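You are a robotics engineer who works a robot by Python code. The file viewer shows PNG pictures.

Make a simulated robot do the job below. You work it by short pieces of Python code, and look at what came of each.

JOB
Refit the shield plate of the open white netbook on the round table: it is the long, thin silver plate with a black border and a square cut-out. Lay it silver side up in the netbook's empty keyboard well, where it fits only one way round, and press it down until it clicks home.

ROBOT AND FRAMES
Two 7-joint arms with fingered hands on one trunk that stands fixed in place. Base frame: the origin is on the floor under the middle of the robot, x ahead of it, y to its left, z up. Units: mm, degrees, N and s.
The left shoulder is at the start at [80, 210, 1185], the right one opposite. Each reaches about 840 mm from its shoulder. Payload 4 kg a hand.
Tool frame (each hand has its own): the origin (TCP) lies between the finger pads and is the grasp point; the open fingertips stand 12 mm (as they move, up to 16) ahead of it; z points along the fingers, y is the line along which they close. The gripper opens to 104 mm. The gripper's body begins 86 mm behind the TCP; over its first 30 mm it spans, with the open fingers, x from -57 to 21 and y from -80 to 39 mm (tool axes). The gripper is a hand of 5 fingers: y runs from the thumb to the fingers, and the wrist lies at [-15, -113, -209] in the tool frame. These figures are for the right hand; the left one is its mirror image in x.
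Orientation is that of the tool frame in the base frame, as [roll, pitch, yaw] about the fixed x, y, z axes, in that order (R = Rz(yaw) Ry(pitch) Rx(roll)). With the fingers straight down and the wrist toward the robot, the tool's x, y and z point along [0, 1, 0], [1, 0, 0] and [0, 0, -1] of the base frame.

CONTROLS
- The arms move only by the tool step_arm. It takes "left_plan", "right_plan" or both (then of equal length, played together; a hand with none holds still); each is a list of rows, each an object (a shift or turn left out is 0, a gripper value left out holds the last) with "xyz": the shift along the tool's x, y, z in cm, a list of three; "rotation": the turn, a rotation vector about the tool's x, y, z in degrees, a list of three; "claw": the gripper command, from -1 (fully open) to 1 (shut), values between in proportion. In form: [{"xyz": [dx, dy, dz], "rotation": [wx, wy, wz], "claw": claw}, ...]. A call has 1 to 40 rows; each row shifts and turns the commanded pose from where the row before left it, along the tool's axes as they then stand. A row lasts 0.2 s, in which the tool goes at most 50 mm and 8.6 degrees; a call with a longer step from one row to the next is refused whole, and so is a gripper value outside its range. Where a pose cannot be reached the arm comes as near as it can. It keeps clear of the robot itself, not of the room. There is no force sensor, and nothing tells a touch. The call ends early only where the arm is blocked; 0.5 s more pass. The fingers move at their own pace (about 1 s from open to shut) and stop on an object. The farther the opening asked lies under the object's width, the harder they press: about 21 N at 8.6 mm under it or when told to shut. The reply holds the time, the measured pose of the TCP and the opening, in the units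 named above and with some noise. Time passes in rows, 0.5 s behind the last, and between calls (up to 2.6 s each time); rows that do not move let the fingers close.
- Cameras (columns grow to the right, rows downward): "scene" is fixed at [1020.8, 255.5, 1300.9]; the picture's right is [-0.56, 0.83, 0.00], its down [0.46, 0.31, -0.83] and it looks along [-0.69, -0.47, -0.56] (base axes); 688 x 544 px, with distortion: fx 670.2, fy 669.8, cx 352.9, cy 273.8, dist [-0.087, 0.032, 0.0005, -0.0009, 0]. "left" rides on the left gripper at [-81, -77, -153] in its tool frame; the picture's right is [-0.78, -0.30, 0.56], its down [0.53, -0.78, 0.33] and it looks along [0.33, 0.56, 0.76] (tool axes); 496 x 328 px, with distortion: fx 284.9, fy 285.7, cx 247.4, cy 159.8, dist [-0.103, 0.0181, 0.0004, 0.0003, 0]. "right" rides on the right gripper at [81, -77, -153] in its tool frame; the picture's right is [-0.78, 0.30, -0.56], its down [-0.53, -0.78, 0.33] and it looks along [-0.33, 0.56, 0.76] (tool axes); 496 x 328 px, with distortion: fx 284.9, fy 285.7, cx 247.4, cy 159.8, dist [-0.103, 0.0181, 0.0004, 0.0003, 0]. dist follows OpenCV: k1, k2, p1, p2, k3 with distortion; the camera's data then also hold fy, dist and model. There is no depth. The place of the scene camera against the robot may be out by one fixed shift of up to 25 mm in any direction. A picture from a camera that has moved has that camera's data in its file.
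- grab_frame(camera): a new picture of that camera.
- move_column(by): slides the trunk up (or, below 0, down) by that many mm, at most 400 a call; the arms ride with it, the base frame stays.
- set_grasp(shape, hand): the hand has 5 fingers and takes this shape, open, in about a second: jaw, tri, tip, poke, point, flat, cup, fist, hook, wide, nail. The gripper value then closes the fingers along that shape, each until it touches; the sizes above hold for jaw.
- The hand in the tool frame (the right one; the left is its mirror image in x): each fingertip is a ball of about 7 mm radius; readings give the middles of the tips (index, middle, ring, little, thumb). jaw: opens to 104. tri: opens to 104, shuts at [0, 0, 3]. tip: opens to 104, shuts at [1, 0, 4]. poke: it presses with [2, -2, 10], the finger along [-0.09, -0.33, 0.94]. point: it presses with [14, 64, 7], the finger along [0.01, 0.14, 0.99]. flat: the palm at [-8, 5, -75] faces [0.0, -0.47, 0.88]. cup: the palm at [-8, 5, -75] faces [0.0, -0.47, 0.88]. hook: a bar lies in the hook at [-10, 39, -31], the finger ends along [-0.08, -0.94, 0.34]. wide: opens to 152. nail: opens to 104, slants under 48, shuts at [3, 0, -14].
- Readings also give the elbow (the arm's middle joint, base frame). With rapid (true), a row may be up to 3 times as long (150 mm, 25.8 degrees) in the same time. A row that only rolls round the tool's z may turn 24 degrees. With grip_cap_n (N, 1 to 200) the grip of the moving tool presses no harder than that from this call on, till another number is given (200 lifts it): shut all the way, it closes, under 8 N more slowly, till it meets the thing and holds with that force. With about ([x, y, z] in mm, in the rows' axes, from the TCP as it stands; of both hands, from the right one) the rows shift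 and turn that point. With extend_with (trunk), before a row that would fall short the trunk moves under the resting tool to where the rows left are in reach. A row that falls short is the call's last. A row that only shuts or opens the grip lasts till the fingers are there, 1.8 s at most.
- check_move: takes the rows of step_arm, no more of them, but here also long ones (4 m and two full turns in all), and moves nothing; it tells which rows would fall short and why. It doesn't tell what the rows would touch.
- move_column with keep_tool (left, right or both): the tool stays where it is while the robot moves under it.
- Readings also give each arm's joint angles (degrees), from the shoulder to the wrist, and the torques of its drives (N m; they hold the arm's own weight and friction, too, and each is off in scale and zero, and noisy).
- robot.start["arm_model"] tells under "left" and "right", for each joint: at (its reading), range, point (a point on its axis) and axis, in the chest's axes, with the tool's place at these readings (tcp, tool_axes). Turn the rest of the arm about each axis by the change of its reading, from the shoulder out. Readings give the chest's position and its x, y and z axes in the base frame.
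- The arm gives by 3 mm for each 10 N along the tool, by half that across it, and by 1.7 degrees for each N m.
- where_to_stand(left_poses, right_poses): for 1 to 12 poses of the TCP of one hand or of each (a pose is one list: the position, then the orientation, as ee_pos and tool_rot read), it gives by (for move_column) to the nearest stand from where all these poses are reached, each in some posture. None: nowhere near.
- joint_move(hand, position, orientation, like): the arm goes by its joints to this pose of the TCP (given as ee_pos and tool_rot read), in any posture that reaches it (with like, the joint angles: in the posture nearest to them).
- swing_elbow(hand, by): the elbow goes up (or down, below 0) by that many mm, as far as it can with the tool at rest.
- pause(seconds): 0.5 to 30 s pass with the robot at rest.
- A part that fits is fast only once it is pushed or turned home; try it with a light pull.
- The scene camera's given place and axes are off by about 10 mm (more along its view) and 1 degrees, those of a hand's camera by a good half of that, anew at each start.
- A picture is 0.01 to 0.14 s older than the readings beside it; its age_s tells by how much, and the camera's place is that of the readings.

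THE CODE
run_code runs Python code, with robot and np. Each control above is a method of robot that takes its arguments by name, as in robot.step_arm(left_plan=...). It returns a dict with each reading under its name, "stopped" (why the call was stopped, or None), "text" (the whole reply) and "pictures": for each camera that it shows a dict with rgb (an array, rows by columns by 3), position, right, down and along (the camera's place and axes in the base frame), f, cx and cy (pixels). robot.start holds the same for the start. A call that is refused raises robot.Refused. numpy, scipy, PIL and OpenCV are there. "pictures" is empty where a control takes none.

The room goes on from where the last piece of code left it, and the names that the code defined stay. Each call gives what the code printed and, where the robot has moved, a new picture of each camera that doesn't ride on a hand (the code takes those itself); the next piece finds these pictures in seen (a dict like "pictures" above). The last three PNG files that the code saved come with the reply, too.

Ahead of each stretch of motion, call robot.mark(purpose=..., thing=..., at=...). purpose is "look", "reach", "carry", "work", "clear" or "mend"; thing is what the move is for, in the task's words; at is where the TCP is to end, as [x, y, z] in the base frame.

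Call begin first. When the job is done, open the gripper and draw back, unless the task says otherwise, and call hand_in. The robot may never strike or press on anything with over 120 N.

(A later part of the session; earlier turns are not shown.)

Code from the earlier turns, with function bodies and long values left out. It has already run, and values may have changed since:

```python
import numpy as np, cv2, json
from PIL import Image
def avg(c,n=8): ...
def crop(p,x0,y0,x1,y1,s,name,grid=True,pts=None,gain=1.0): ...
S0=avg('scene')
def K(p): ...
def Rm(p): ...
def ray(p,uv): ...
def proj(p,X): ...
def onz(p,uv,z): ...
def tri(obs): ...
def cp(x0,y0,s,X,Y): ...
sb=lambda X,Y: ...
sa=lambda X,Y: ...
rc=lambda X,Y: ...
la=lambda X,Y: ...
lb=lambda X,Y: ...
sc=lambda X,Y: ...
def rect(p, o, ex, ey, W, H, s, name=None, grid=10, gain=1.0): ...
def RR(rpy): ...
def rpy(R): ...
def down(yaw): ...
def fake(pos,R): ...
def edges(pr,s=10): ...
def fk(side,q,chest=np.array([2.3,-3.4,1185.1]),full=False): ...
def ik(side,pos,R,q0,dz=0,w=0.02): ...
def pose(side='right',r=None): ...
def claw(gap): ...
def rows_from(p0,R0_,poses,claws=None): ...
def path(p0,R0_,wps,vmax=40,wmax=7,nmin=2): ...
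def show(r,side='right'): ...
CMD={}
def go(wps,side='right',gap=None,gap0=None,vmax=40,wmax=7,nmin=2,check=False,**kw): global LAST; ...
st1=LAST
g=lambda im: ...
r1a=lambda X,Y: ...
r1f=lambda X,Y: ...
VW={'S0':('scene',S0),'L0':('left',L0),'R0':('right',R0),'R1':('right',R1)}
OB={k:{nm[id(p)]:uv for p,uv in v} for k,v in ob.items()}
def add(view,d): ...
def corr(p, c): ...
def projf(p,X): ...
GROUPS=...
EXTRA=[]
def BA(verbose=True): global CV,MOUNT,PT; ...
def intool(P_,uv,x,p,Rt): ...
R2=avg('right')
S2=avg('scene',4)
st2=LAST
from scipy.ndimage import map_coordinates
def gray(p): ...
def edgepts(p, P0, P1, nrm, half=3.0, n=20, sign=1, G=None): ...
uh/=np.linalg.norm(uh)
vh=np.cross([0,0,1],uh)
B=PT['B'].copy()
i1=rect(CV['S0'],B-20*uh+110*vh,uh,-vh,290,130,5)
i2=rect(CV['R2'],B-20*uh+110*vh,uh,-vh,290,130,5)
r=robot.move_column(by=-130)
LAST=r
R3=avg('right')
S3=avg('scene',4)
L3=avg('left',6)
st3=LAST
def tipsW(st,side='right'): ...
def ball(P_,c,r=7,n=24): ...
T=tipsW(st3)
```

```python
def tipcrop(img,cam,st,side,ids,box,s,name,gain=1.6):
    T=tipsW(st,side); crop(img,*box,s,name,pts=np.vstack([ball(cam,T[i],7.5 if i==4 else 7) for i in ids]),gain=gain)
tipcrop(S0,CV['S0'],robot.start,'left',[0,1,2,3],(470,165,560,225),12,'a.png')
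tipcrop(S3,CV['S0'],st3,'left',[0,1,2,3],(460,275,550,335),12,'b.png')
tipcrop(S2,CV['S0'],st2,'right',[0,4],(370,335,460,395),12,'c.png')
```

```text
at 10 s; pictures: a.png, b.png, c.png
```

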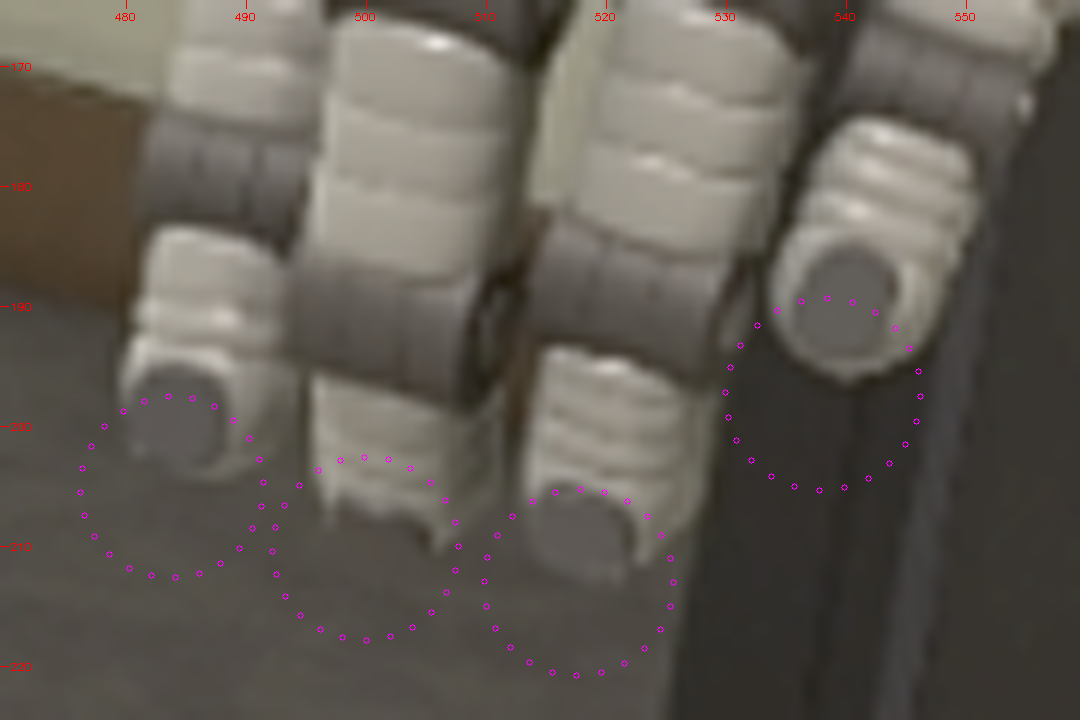

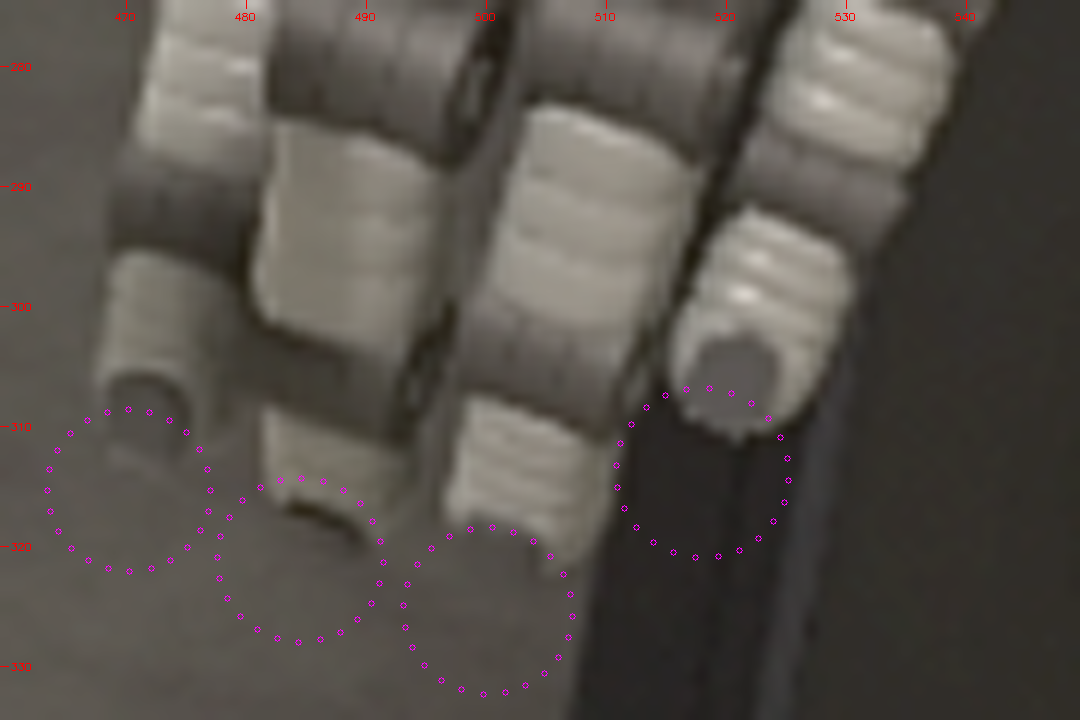

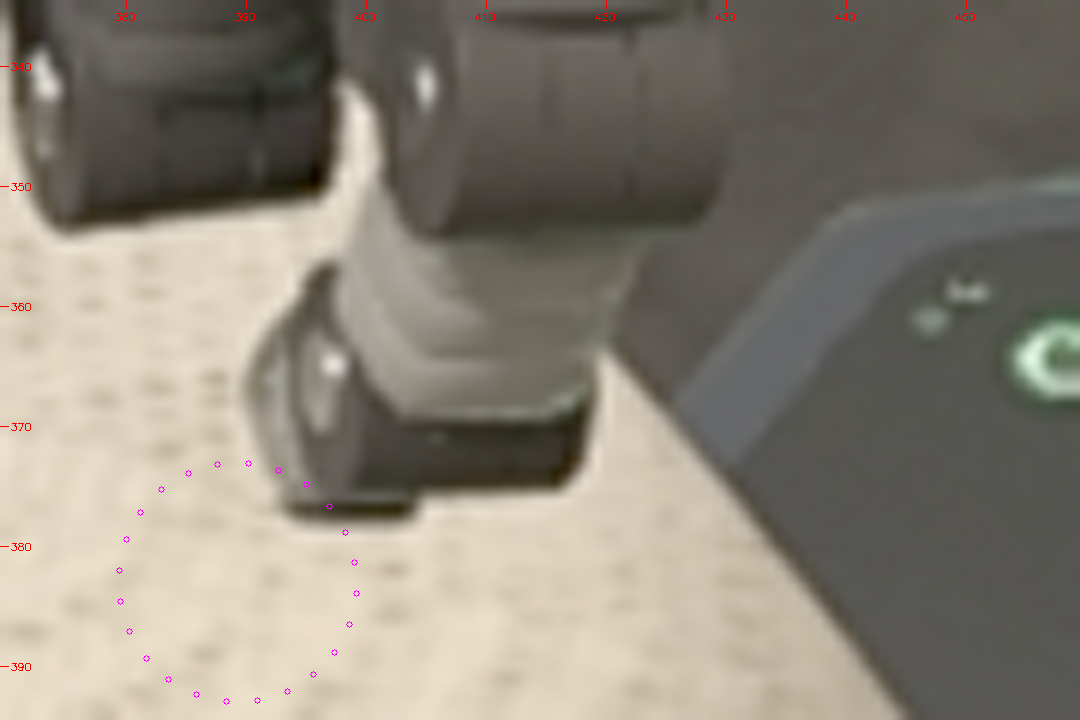

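```python
ANC=[]  # (view, world point, uv, sigma px)
def anc(view,st,side,i,uv,s=0.8): ANC.append((view,tipsW(st,side)[i],np.array(uv,float),s))
anc('R3',st3,'right',0,(262.5,162.5),.6); anc('R3',st3,'right',4,(229.5,266.3),.8)
anc('L3',st3,'right',0,(184,44.7),.8); anc('L3',st3,'right',4,(223.3,32),1)
anc('S0',st3,'right',0,(394,481),1.5); anc('S0',st2,'right',0,(399.7,367.5),1.5)
anc('S0',st1,'right',0,(155.8,167.6),.8); anc('S0',st1,'right',4,(186.6,145.4),.8)
anc('S0',robot.start,'left',3,(540.7,188.8),1); anc('S0',robot.start,'left',0,(486.5,197.5),1); anc('S0',robot.start,'left',2,(520.3,205.5),1.2)
anc('S0',st3,'left',3,(521.7,304.3),1); anc('S0',st3,'left',0,(473.5,307),1.2)
EXTRA[:]=[lambda C,m: np.concatenate([(projf(C[v],X)[0]-uv)/s for v,X,uv,s in ANC])]
BA(False)
for v,X,uv,s in ANC: print(v,projf(CV[v],X)[0]-uv)
for k in ['A','B','C','D','cut1','cut2','hole','wellFL','wellBR']: print(k,PT[k],{v:round(float(np.linalg.norm(projf(CV[v],PT[k])[0]-uv)),1) for v,uv in OB[k].items()})
tipcrop(L3,CV['L3'],st3,'left',[0,1,2,4],(160,110,310,328),5,'a.png')
```

```text
{'scene': [-0.39, 18.75, 7.68, 0.12, 0.27, 0.04], 'left': [0.51, -1.7, 6.75, -0.06, -0.03, 0.47], 'right': [3.73, 2.3, 8.22, -0.18, 0.01, 0.42]} cost 41.29116449104613
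R3 [0.2 0. ]
R3 [-0.8  0.6]
L3 [-0.4  0.2]
L3 [ 0.5 -0.1]
S0 [-1.6  0.9]
S0 [-1.3  0.3]
S0 [-1.4 -0.3]
S0 [-0.6  0.2]
S0 [1.  0.5]
S0 [ 1.7 -0.1]
S0 [ 1.3 -0.6]
S0 [-0.3  0.3]
S0 [ 0.8 -0.5]
A [763.6 -83.3 752.2] {'S0': 0.1, 'L0': 0.2}
B [568.3  71.6 752.3] {'S0': 0.8, 'L0': 0.1, 'R2': 0.6, 'R3': 0.2, 'L3': 0.3}
C [622.1 140.1 752.3] {'S0': 0.3, 'L0': 0.6, 'R2': 0.4, 'R3': 0.6}
D [818.7 -14.6 752.2] {'R2': 0.2, 'L0': 0.3}
cut1 [690.   29.3 752.2] {'S0': 0.3, 'L0': 0.1, 'R2': 0.4, 'R3': 0.2, 'L3': 0.2}
cut2 [639.1  67.6 752.2] {'S0': 0.4, 'L0': 0.5, 'R2': 0.2, 'R3': 0.2, 'L3': 0.3}
hole [626.2  72.4 752.3] {'S0': 0.3, 'L0': 0.2, 'R2': 0.1, 'R3': 0.2, 'L3': 0.5}
wellFL [ 529.5 -239.   778.7] {'R1': 0.2, 'S0': 0.4}
wellBR [ 618.5 -490.1  778.7] {'S0': 0.2, 'R0': 0.1}
at 10 s; pictures: a.png
```

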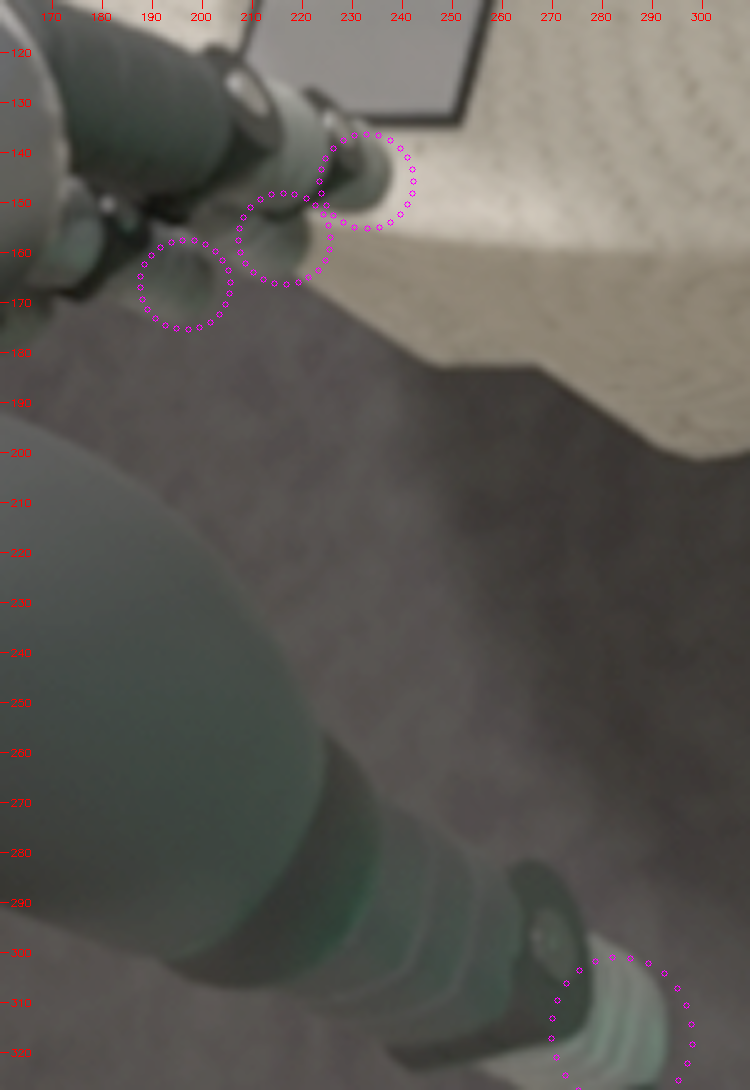

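```python
anc('L3',st3,'left',0,(229.3,143.7),1); anc('L3',st3,'left',1,(213.5,156.5),1.2); anc('L3',st3,'left',2,(194,165.3),1.2)
BA(False)
def plateframe():
    global uh,vh,B
    d=(PT['A']-PT['B'])+(PT['D']-PT['C']); d[2]=0; uh=d/np.linalg.norm(d); vh=np.cross([0,0,1],uh); B=PT['B'].copy()
    for k in ['A','C','D','cut1','cut2','hole']: print(k,np.round([(PT[k]-B)@uh,(PT[k]-B)@vh],1),end='; ')
    print(B,'az',np.degrees(np.arctan2(vh[1],vh[0])))
plateframe()
G=B+108*uh+62*vh; print(G)
yaw=90+np.degrees(np.arctan2(vh[1],vh[0]))
err=pose()[0]-CMD['right'][0]; print('err',err)
tgt=np.array([G[0]-err[0],G[1]-err[1],764.])
robot.mark(purpose='reach',thing='shield plate',at=tgt.tolist())
r=go([(tgt,down(yaw+0.3))],gap=51,gap0=58,vmax=20)
R4=avg('right'); S4=avg('scene',4); L4=avg('left',8); st4=LAST
crop(R4,150,100,330,328,5,'a.png',gain=1.2)
crop(L4,170,20,290,120,10,'b.png',gain=1.3)
```

```text
{'scene': [-1.19, 18.85, 7.35, 0.12, 0.33, 0.03], 'left': [3.63, -0.28, 6.41, 0.08, -0.37, 0.35], 'right': [3.72, 2.21, 8.18, -0.22, -0.0, 0.38]} cost 45.14622158538628
A [249.6  -0.5]; C [-0.2 87.3]; D [250.4  87.8]; cut1 [121.9  42.3]; cut2 [58.1 40.8]; hole [45.  36.6]; [568.1  71.4 751.7] az 51.744508607082906
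[691.3  53.3 751.7]
err [-1.4  1.5  1.2]
None t 11.3 
 ee_pos: [690.5, 51.8, 763.5] 
 tool_rot: [-179.9, 0.4, 141.9] 
 finger_gap: 52.0 
 fingertips: [[0.9, 31.9, -11.4], [-9.2, -3.7, -47.1], [-25.6, -7.0, -55.7], [-36.0, -8.4, -60.5], [-0.3, -33.1, -12.6]] 
 joint angles: [-9.9, 72.4, -35.5, 23.2, 52.9, -59.5, -33.9] 
 joint torques: [-0.4, 17.02, 0.62, 6.27, 0.38, 0.63, 0.1] 
 elbow: [360.2, -174.3, 948.3] 
 chest [3.0, -0.4, 1056.0]
at 11 s; pictures: scene, a.png, b.png
```

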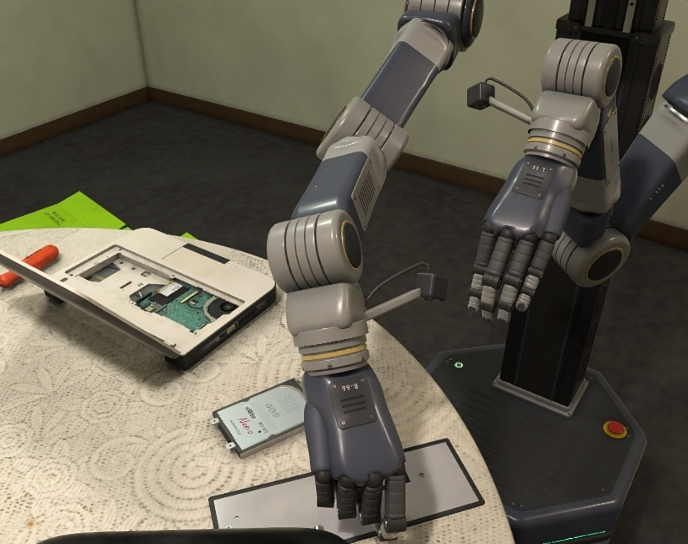

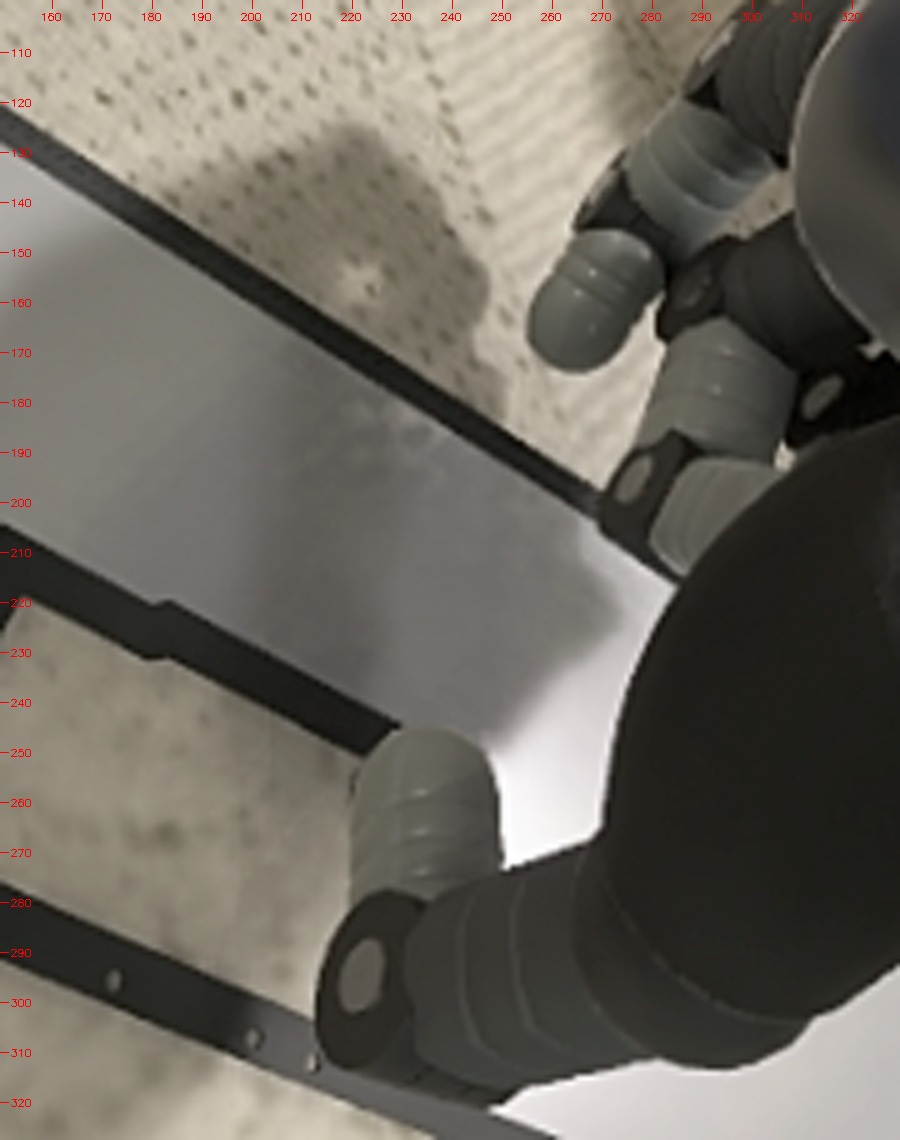

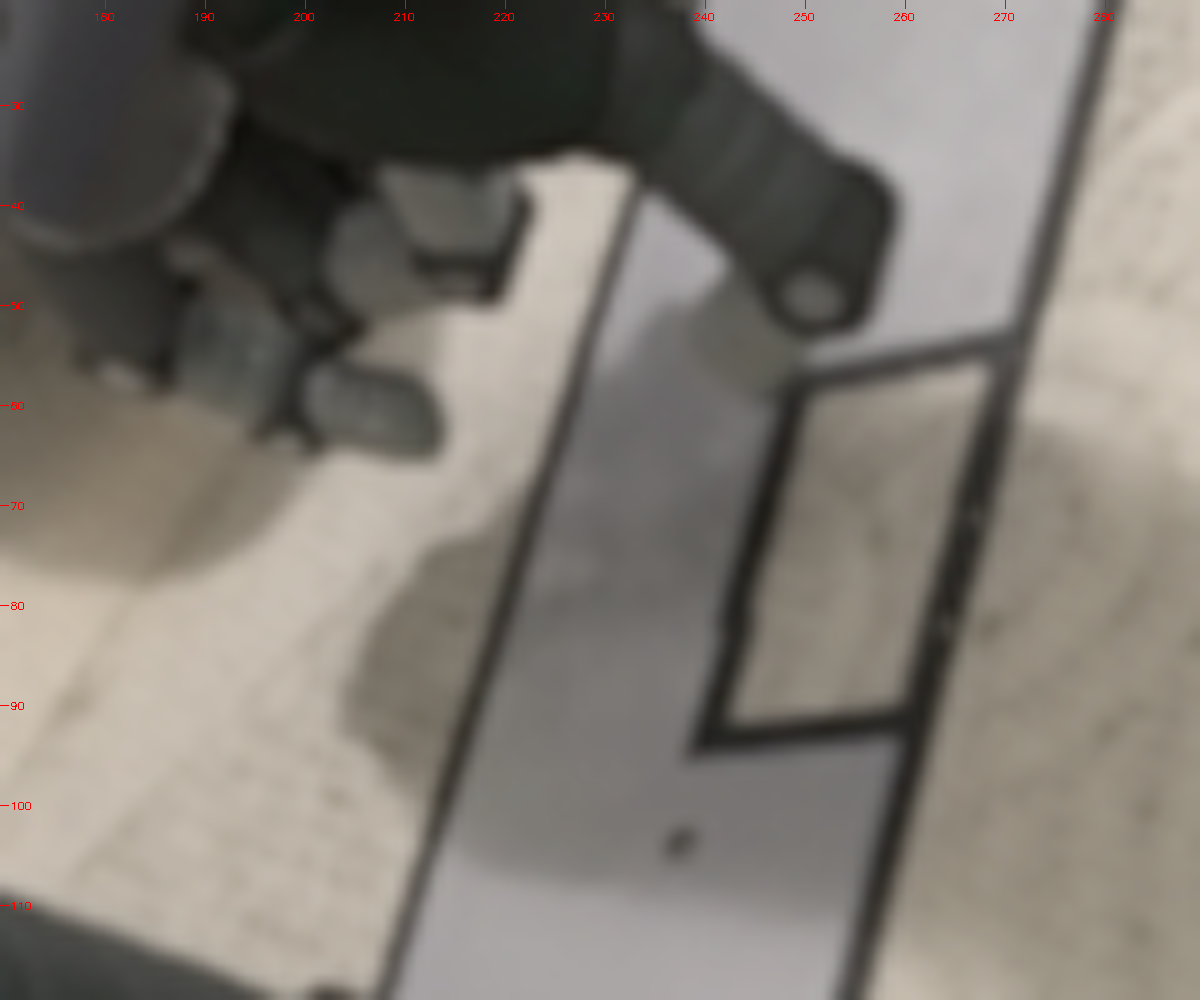

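```python
crop(R4,0,60,260,328,5,'c.png',gain=1.3)
VW['R4']=('right',R4)
q=corr(R4,MOUNT['right'])
for k in ['B','C','hole','cut2','d1','d2','d3','d4','d5']: print(k,projf(q,PT[k])[0])
```

```text
B [ -2.4 219.3]
C [103.6  89.6]
hole [126.7 199.9]
cut2 [151.3 204.9]
d1 [132.  278.4]
d2 [146.1 284.5]
d3 [174.1 296.5]
d4 [201.7 308. ]
d5 [213.6 312.8]
at 11 s; pictures: c.png
```

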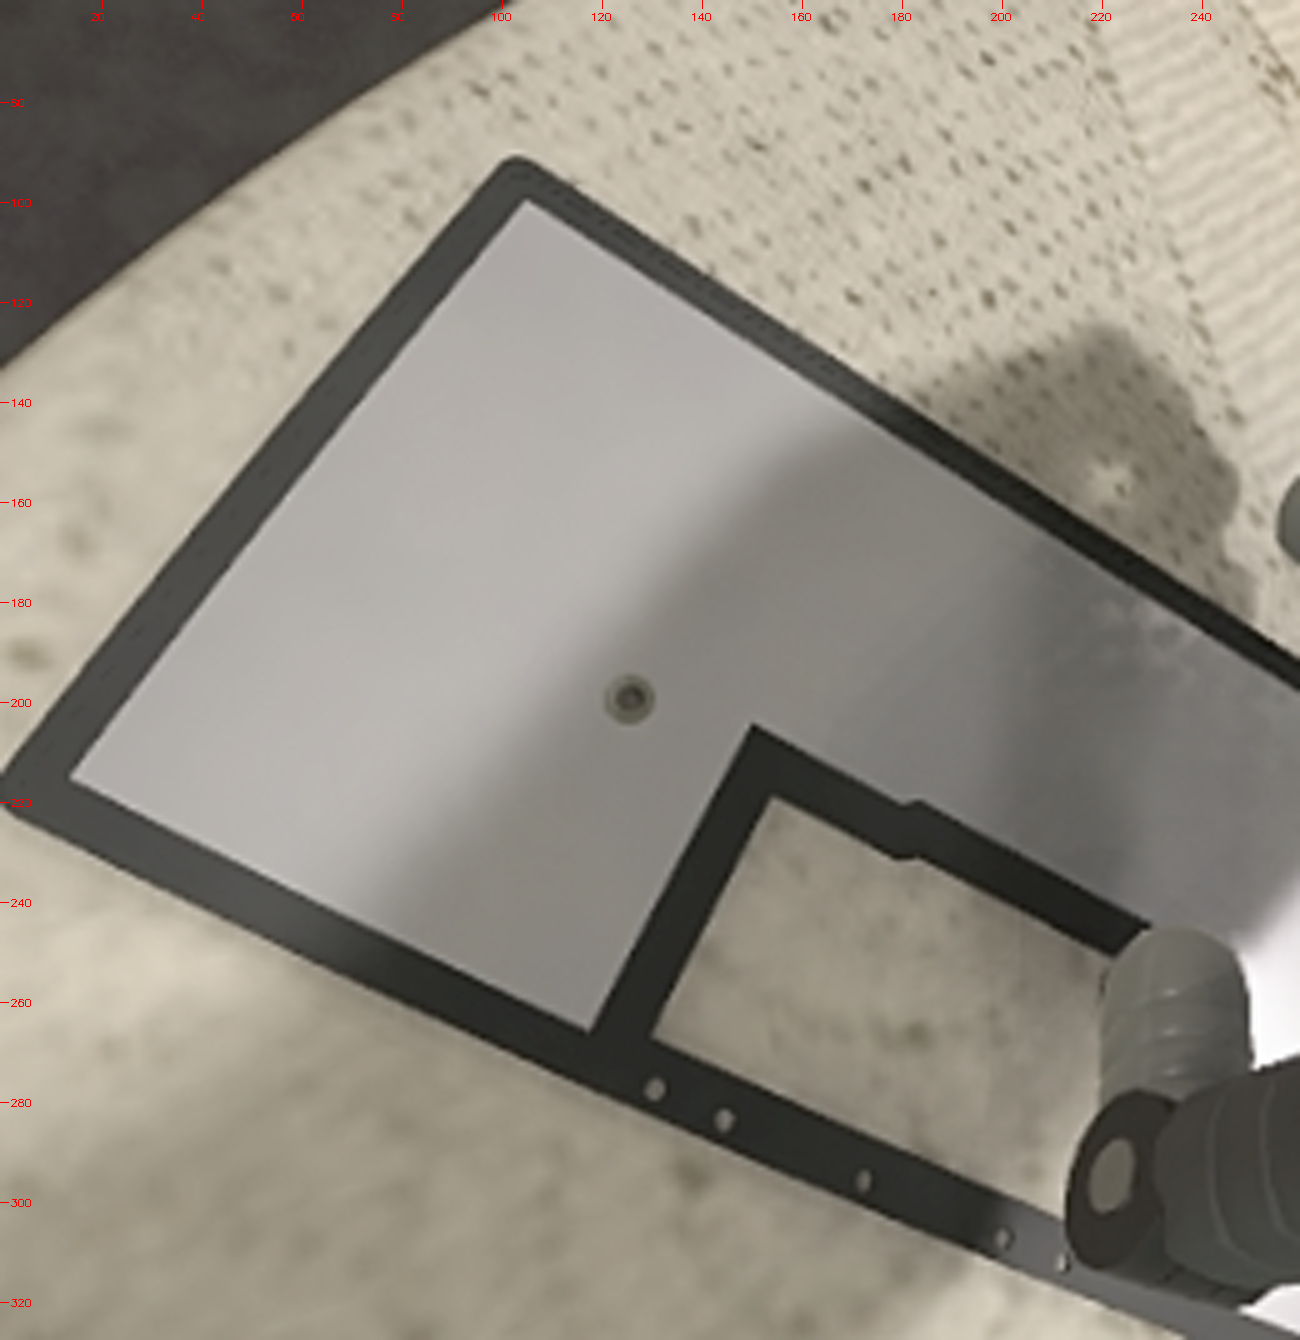

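```python
r4=lambda X,Y:cp(0,60,5,X,Y)
add('R4',{'C':r4(514,149),'hole':r4(630,699),'cut2':r4(753,722),'d1':r4(655,1088),'d2':r4(724,1119),'d3':r4(864,1180),'d4':r4(1004,1238),'d5':r4(1063,1262)})
anc('R4',st4,'right',0,(264.8,164.3),.6); anc('R4',st4,'right',4,(235.3,258.5),.8)
anc('L3',st4,'right',0,(208.6,60.8),.8); anc('L3',st4,'right',4,(245,53.3),1)
BA(False); plateframe()
for v,X,uv,s in ANC[-4:]: print(v,projf(CV[v],X)[0]-uv)
def uvP(X): return np.array([(X-B)@uh,(X-B)@vh,X[2]-B[2]])
def meas(cam,P0,P1,nrm,sign,z,half=2.5,n=12):
    e=edgepts(cam,P0,P1,nrm,half,n,sign); return np.array([uvP(onz(cam,tuple(x),z)) for x in e])
W=lambda u,v,dz=0: B+u*uh+v*vh+[0,0,dz]
for nme,cam in [('R4',CV['R4']),('R3',CV['R3'])]:
    print(nme,'CD',meas(cam,W(20,87),W(115,87),vh,1,B[2])[:,1].mean(),'cutin',meas(cam,W(88,37),W(104,37),-vh,1,B[2])[:,1].mean(),'AB',meas(cam,W(20,0),W(100,0),-vh,1,B[2])[:,1].mean(),'BC',meas(cam,W(0,15),W(0,75),-uh,1,B[2])[:,0].mean())
print('cut right',meas(CV['R3'],W(117,12),W(117,32),-uh,1,B[2])[:,0].mean(), 'cut left',meas(CV['R4'],W(64,12),W(64,32),uh,1,B[2])[:,0].mean())
print('tips',[uvP(t) for t in tipsW(st4)[[0,4]]],'tcp',uvP(pose()[0]), 'cmd',uvP(CMD['right'][0]))
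```

```text
{'scene': [-1.34, 18.85, 7.55, 0.13, 0.34, 0.06], 'left': [3.14, -0.31, 6.41, 0.06, -0.24, 0.36], 'right': [4.31, 2.49, 7.91, -0.28, -0.09, 0.4]} cost 54.776841822433695
A [249.8  -0.5]; C [-0.1 87.3]; D [250.6  87.8]; cut1 [122.1  42.4]; cut2 [58.2 40.9]; hole [45.2 36.6]; [567.7  71.2 751.5] az 51.71882645089707
R4 [-0.4  0. ]
R4 [0.5 2.7]
L3 [1.5 0.8]
L3 [-0.6 -0.8]
R4 CD 87.6371792224718 cutin 36.31459446292394 AB -0.45772985182795883 BC -0.23425627093167467
R3 CD 88.0370184111871 cutin 36.6266134374977 AB -0.4366986133880604 BC -0.634482299023419
cut right 116.62604057534058 cut left 64.04105704399578
tips [array([107.3,  92.8,  23.3]), array([108.7,  27.8,  24.7])] tcp [108.4  60.9  12. ] cmd [110.1  62.2  12.5]
at 11 s; pictures: none, as the robot has not moved
```

```python
tgt=CMD['right'][0]+2.0*vh+0.5*uh; tgt[2]=745.0
robot.mark(purpose='reach',thing='shield plate',at=tgt.tolist())
mid=tgt.copy(); mid[2]=755
r=go([(mid,CMD['right'][1]),(tgt,CMD['right'][1])],vmax=4.5)
R5=avg('right',4); L5=avg('left',6); st5=LAST
print('tips',[uvP(t) for t in tipsW(st5)[[0,4]]],'tcp',uvP(pose()[0]), 'cmd',uvP(CMD['right'][0]))
crop(R5,170,120,310,328,5,'a.png',gain=1.5)
crop(L5,180,20,290,110,10,'b.png',gain=1.5)
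```

```text
None t 12.6 
 ee_pos: [694.8, 54.5, 745.9] 
 tool_rot: [-180.0, 0.4, 141.9] 
 finger_gap: 50.8 
 fingertips: [[-0.1, 32.4, -12.1], [-9.2, -3.7, -47.1], [-25.6, -7.0, -55.7], [-36.0, -8.4, -60.5], [1.7, -33.1, -11.9]] 
 joint angles: [-11.5, 72.6, -34.5, 18.6, 53.6, -56.5, -36.8] 
 joint torques: [-1.22, 16.02, 0.23, 4.73, 0.31, 0.38, 0.0] 
 elbow: [359.4, -163.9, 952.3] 
 chest [2.6, -0.5, 1056.1]
tips [array([110. ,  98. ,   6.5]), array([108.4,  32.5,   6.3])] tcp [110.1  65.6  -5.6] cmd [110.6  64.2  -6.5]
at 13 s; pictures: scene, a.png, b.png
```

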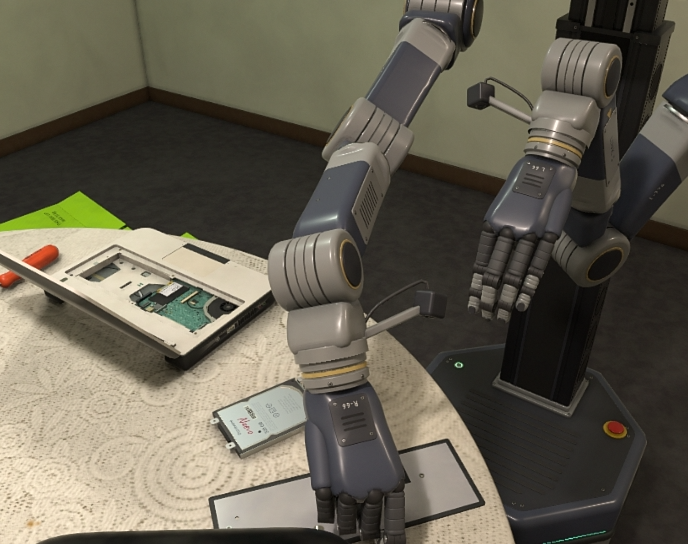

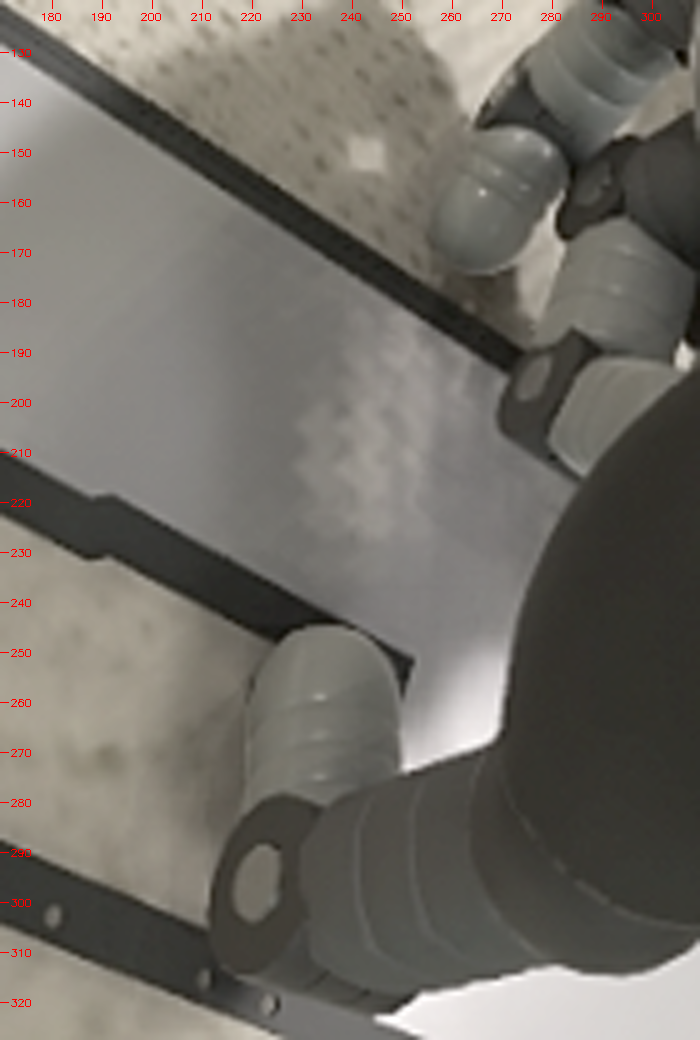

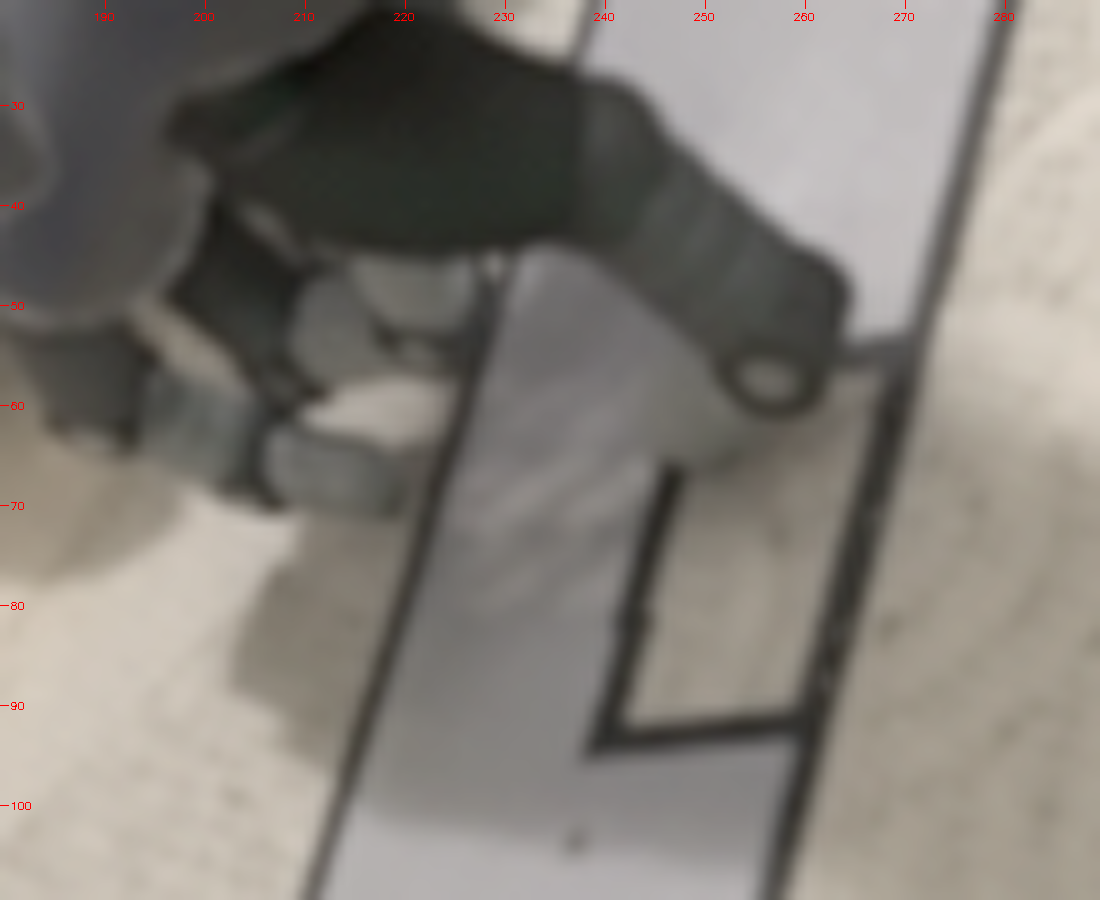

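```python
def report(img,st):
    cam=corr(img,MOUNT['right'])
    a=meas(cam,W(30,87.5),W(100,87.5),vh,1,B[2],half=3.5)[:,1].mean(); b=meas(cam,W(66,35),W(78,35),-vh,1,B[2],half=3.5)[:,1].mean(); c=meas(cam,W(40,0),W(95,0),-vh,1,B[2],half=3.5)[:,1].mean(); d=meas(cam,W(64,12),W(64,30),uh,1,B[2],half=3.5)[:,0].mean()
    print('CD %.1f cutin(left part) %.1f AB %.1f cutleft %.1f'%(a,b,c,d))
report(R4,st4); report(R5,st5)
cam=corr(R5,MOUNT['right']); T=tipsW(st5)
crop(R5,190,130,300,300,7,'a.png',gain=1.6,pts=np.vstack([ball(cam,T[0],6.7),ball(cam,T[4],7.5),projf(cam,[W(u,37) for u in range(90,117,2)]+[W(116.6,v) for v in range(10,37,2)])]))
```

```text
CD 87.8 cutin(left part) 35.0 AB -0.2 cutleft 63.6
CD 88.0 cutin(left part) 35.0 AB -0.1 cutleft 63.8
at 13 s; pictures: a.png
```

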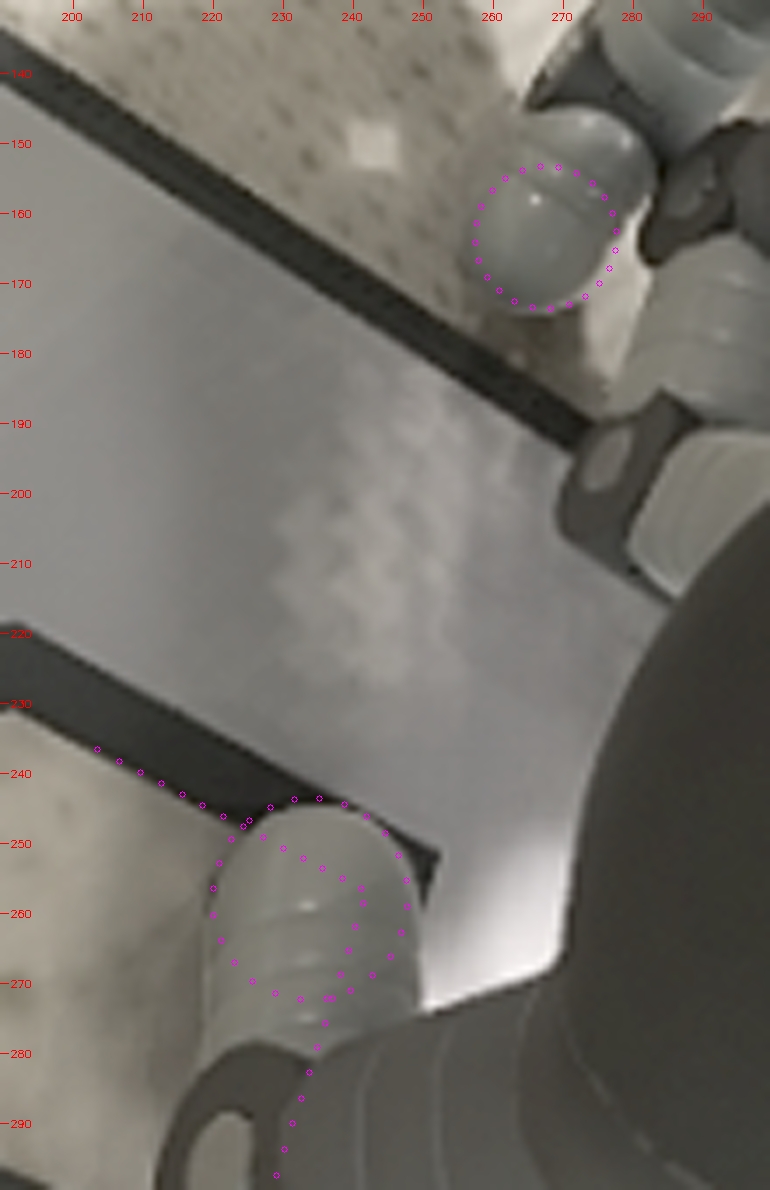

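```python
c0,Rc=CMD['right']
tgt=c0-3.0*vh; tgt[2]=744.0
robot.mark(purpose='reach',thing='shield plate',at=tgt.tolist())
def play(poses,claws=None,side='right',**kw):
    global LAST
    p0,R0_=CMD[side]; rows=rows_from(p0,R0_,poses,claws)
    r=robot.step_arm(**{side+'_plan':rows},**kw); LAST=r; CMD[side]=poses[-1]; show(r,side)
    if r['stopped']: print(r['text']); CMD.pop(side)
    return r
r=play([(c0-1.0*vh+[0,0,1.2],Rc),(c0-2.6*vh+[0,0,1.2],Rc),(c0-3*vh,Rc),(tgt,Rc)])
R6=avg('right',4); L6=avg('left',6); st6=LAST
print('tips',[uvP(t) for t in tipsW(st6)[[0,4]]],'tcp',uvP(pose()[0]), 'cmd',uvP(CMD['right'][0])); report(R6,st6)
crop(R6,170,120,310,328,5,'a.png',gain=1.5)
crop(L6,180,20,290,110,10,'b.png',gain=1.5)
```

```text
None t 13.6 
 ee_pos: [691.0, 52.0, 746.1] 
 tool_rot: [-180.0, 0.4, 141.9] 
 finger_gap: 50.6 
 fingertips: [[0.1, 33.3, -12.0], [-9.2, -3.7, -47.1], [-25.6, -7.0, -55.7], [-36.0, -8.4, -60.5], [1.7, -33.1, -11.9]] 
 joint angles: [-10.6, 71.6, -34.8, 20.7, 53.1, -57.2, -36.0] 
 joint torques: [-0.65, 15.95, 0.1, 4.47, 0.18, 0.52, -0.04] 
 elbow: [357.1, -167.3, 945.6] 
 chest [2.4, -0.4, 1056.0]
tips [array([108.3,  94.6,   6.6]), array([107. ,  28.2,   6.5])] tcp [108.6  61.3  -5.4] cmd [110.6  61.2  -7.5]
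CD 88.2 cutin(left part) 35.6 AB 0.8 cutleft 62.9
at 14 s; pictures: scene, a.png, b.png
```

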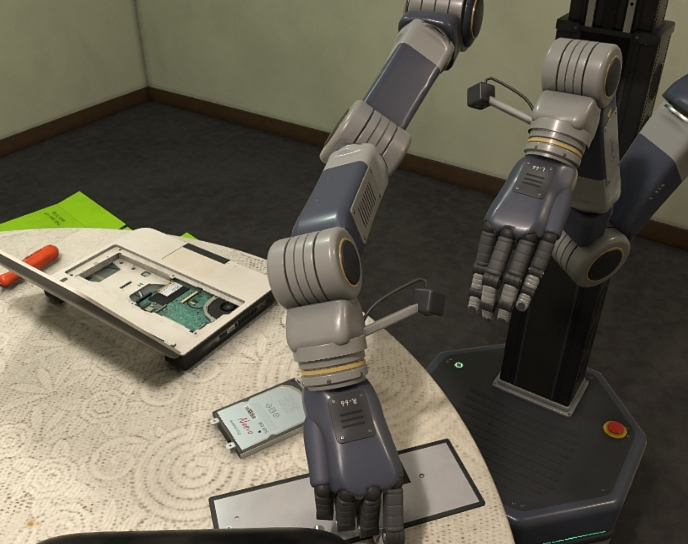

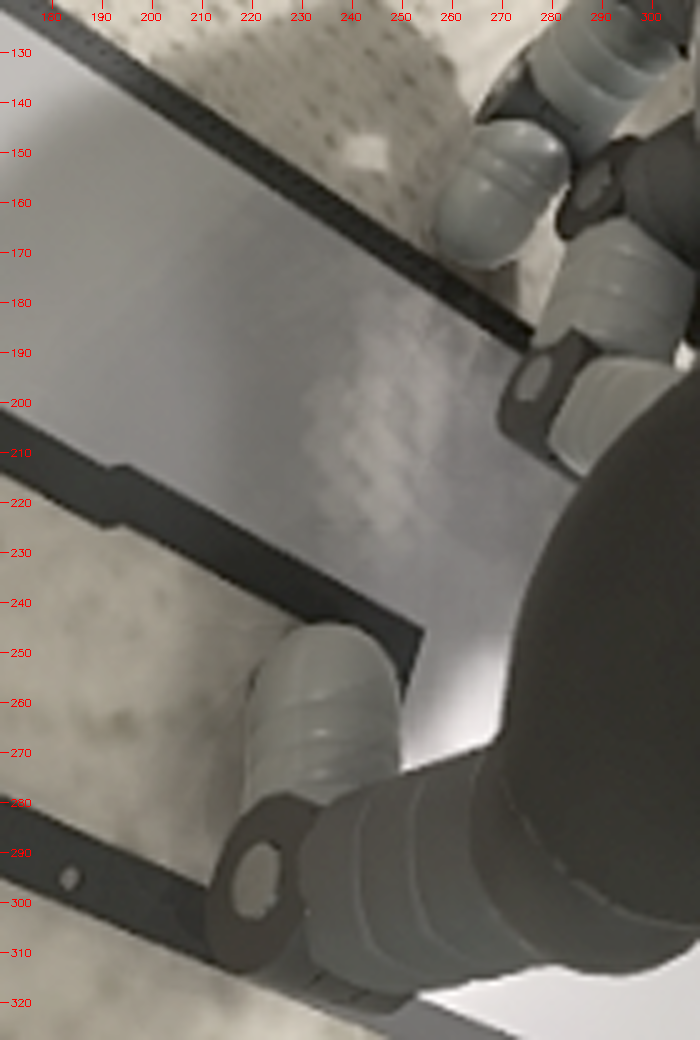

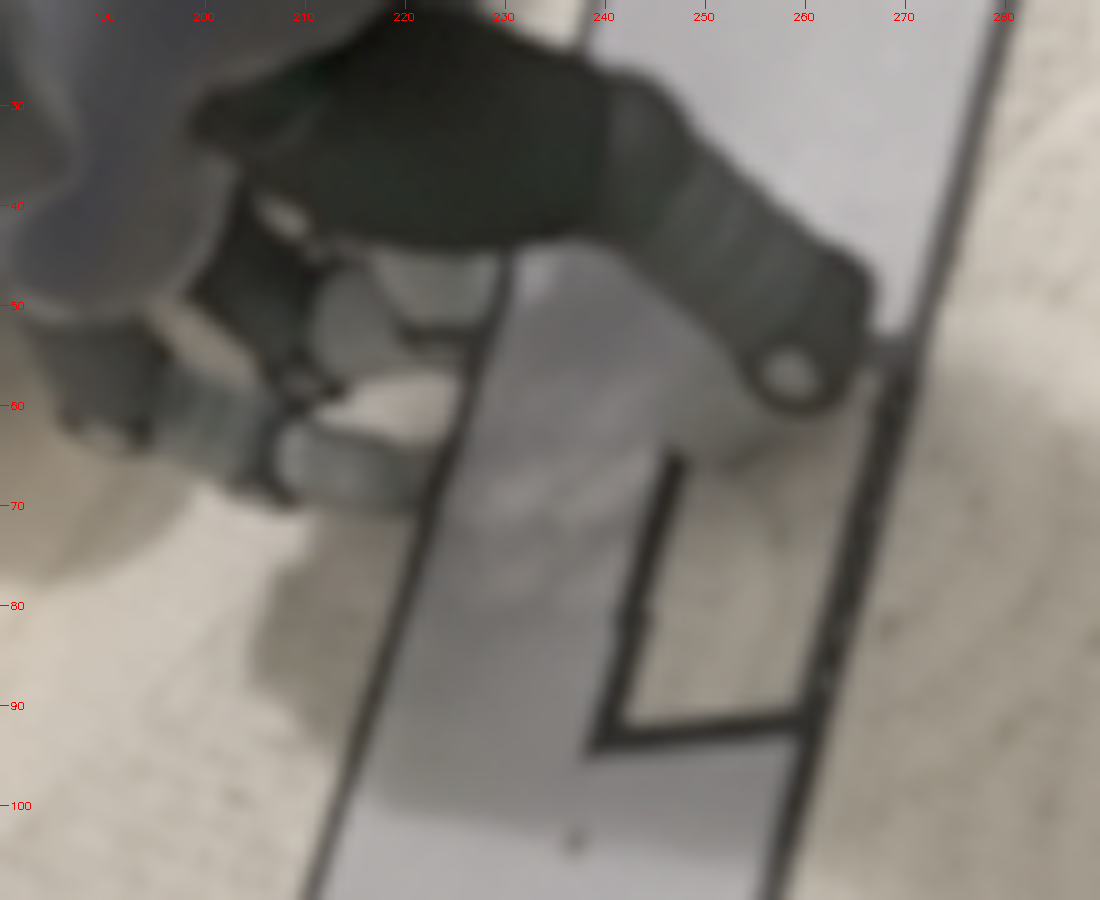

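```python
c0,Rc=CMD['right']
robot.mark(purpose='reach',thing='shield plate',at=(c0-[0,0,1.2]).tolist())
t1=c0-[0,0,1.2]
r=play([(t1,Rc),(t1,Rc),(t1,Rc)],[1,1,1],grip_cap_n=10)
R7=avg('right',4); L7=avg('left',6); st7=LAST
print('tips',[uvP(t) for t in tipsW(st7)[[0,4]]],'tcp',uvP(pose()[0]), 'cmd',uvP(CMD['right'][0])); report(R7,st7)
crop(R7,170,120,310,328,5,'a.png',gain=1.5)
crop(L7,180,20,290,140,9,'b.png',gain=1.5)
```

```text
None t 14.6 
 ee_pos: [691.8, 50.6, 745.0] 
 tool_rot: [179.9, 0.3, 141.8] 
 finger_gap: 44.5 
 fingertips: [[1.6, 29.7, -14.4], [-10.0, -4.0, -51.6], [-26.4, -6.5, -58.8], [-36.0, -8.3, -64.8], [0.8, -30.0, -14.9]] 
 joint angles: [-10.6, 71.4, -34.8, 20.8, 53.1, -57.1, -36.0] 
 joint torques: [-0.78, 15.66, -0.03, 4.52, 0.28, 0.17, 0.04] 
 elbow: [355.5, -167.9, 945.3] 
 chest [2.7, -0.4, 1056.0]
tips [array([108.4,  90.4,   8. ]), array([109.3,  30.7,   8.4])] tcp [110.1  60.7  -6.5] cmd [110.6  61.2  -8.7]
CD 88.0 cutin(left part) 35.2 AB 0.2 cutleft 63.1
at 15 s; pictures: scene, a.png, b.png
```

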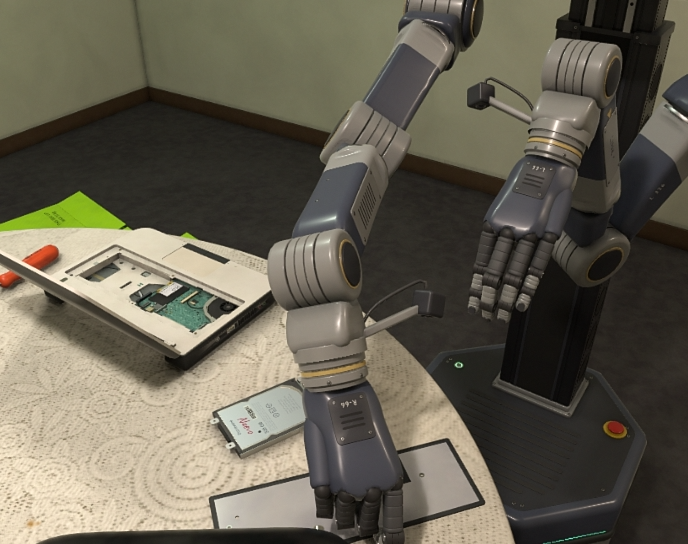

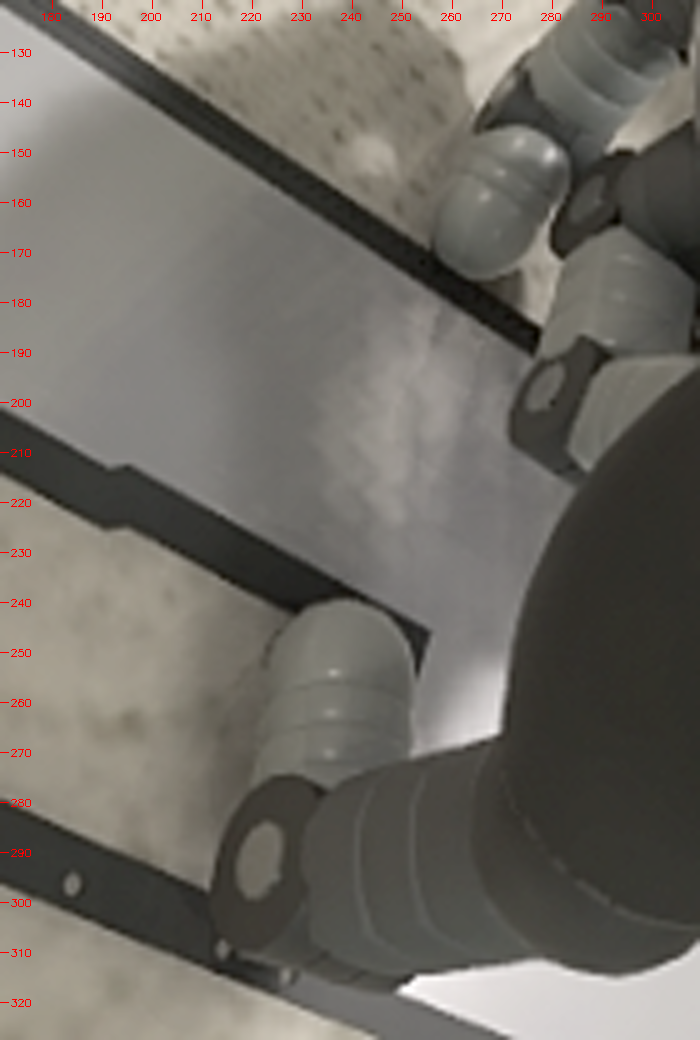

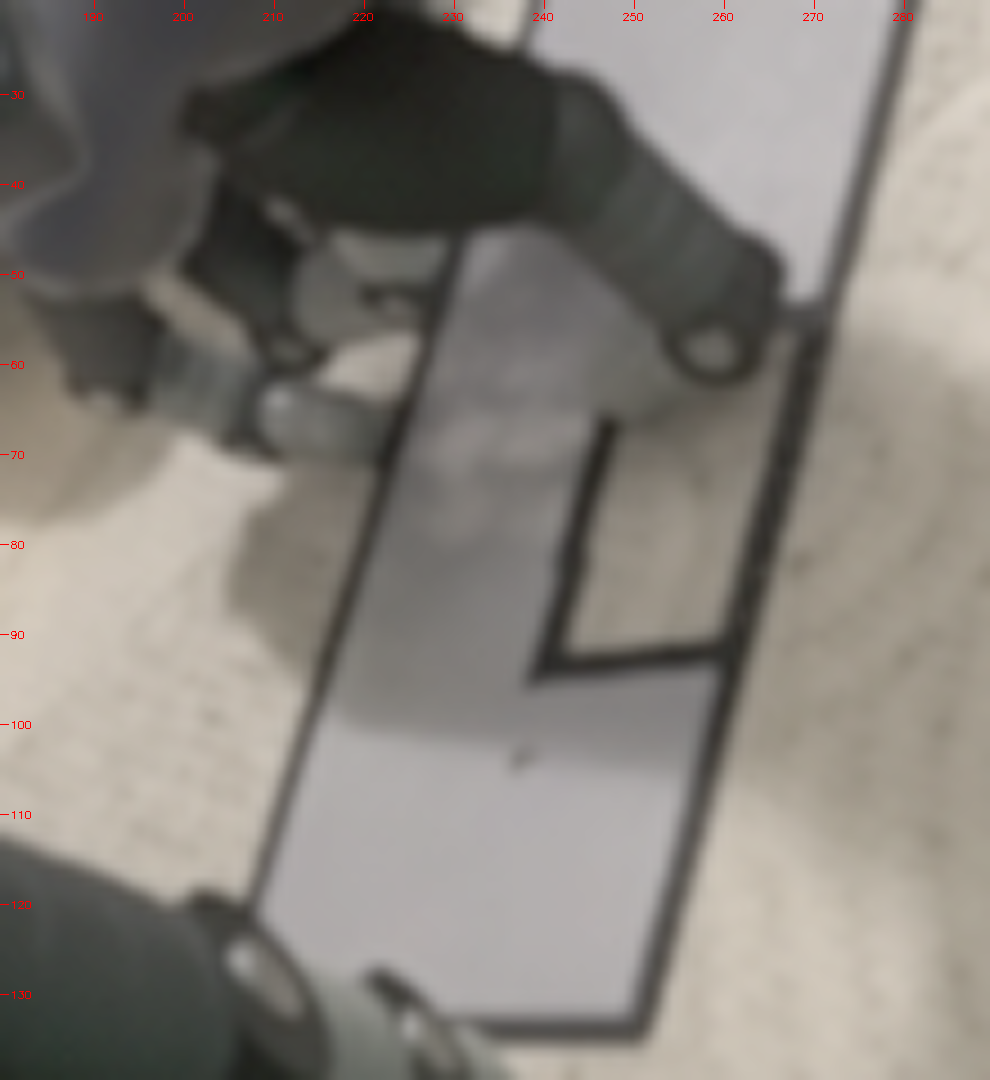

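```python
c0,Rc=CMD['right']
robot.mark(purpose='carry',thing='shield plate',at=(c0+[0,0,20]).tolist())
r=play([(c0+[0,0,z],Rc) for z in (2,6,12,17,20)])
R8=avg('right',4); L8=avg('left',6); st8=LAST
print('tips',[uvP(t) for t in tipsW(st8)[[0,4]]],'tcp',uvP(pose()[0]), 'cmd',uvP(CMD['right'][0]))
crop(R8,0,0,496,328,3,'a.png',gain=1.3)
crop(L8,150,0,320,150,7,'b.png',gain=1.3)
```

```text
None t 15.9 
 ee_pos: [691.4, 52.1, 762.0] 
 tool_rot: [-179.7, 0.3, 141.9] 
 finger_gap: 46.0 
 fingertips: [[1.2, 32.1, -13.5], [-8.5, -3.4, -58.9], [-24.7, -4.1, -65.2], [-37.1, -5.3, -69.7], [2.0, -30.8, -14.0]] 
 joint angles: [-10.1, 72.4, -34.9, 23.0, 52.3, -59.5, -34.0] 
 joint torques: [-0.56, 18.23, 0.71, 5.83, 0.5, 0.59, 0.07] 
 elbow: [359.1, -172.4, 946.3] 
 chest [3.0, -0.4, 1056.0]
tips [array([107.5,  93.8,  23.8]), array([106.9,  30.9,  24.7])] tcp [108.9  61.6  10.5] cmd [110.6  61.2  11.3]
at 16 s; pictures: scene, a.png, b.png
```

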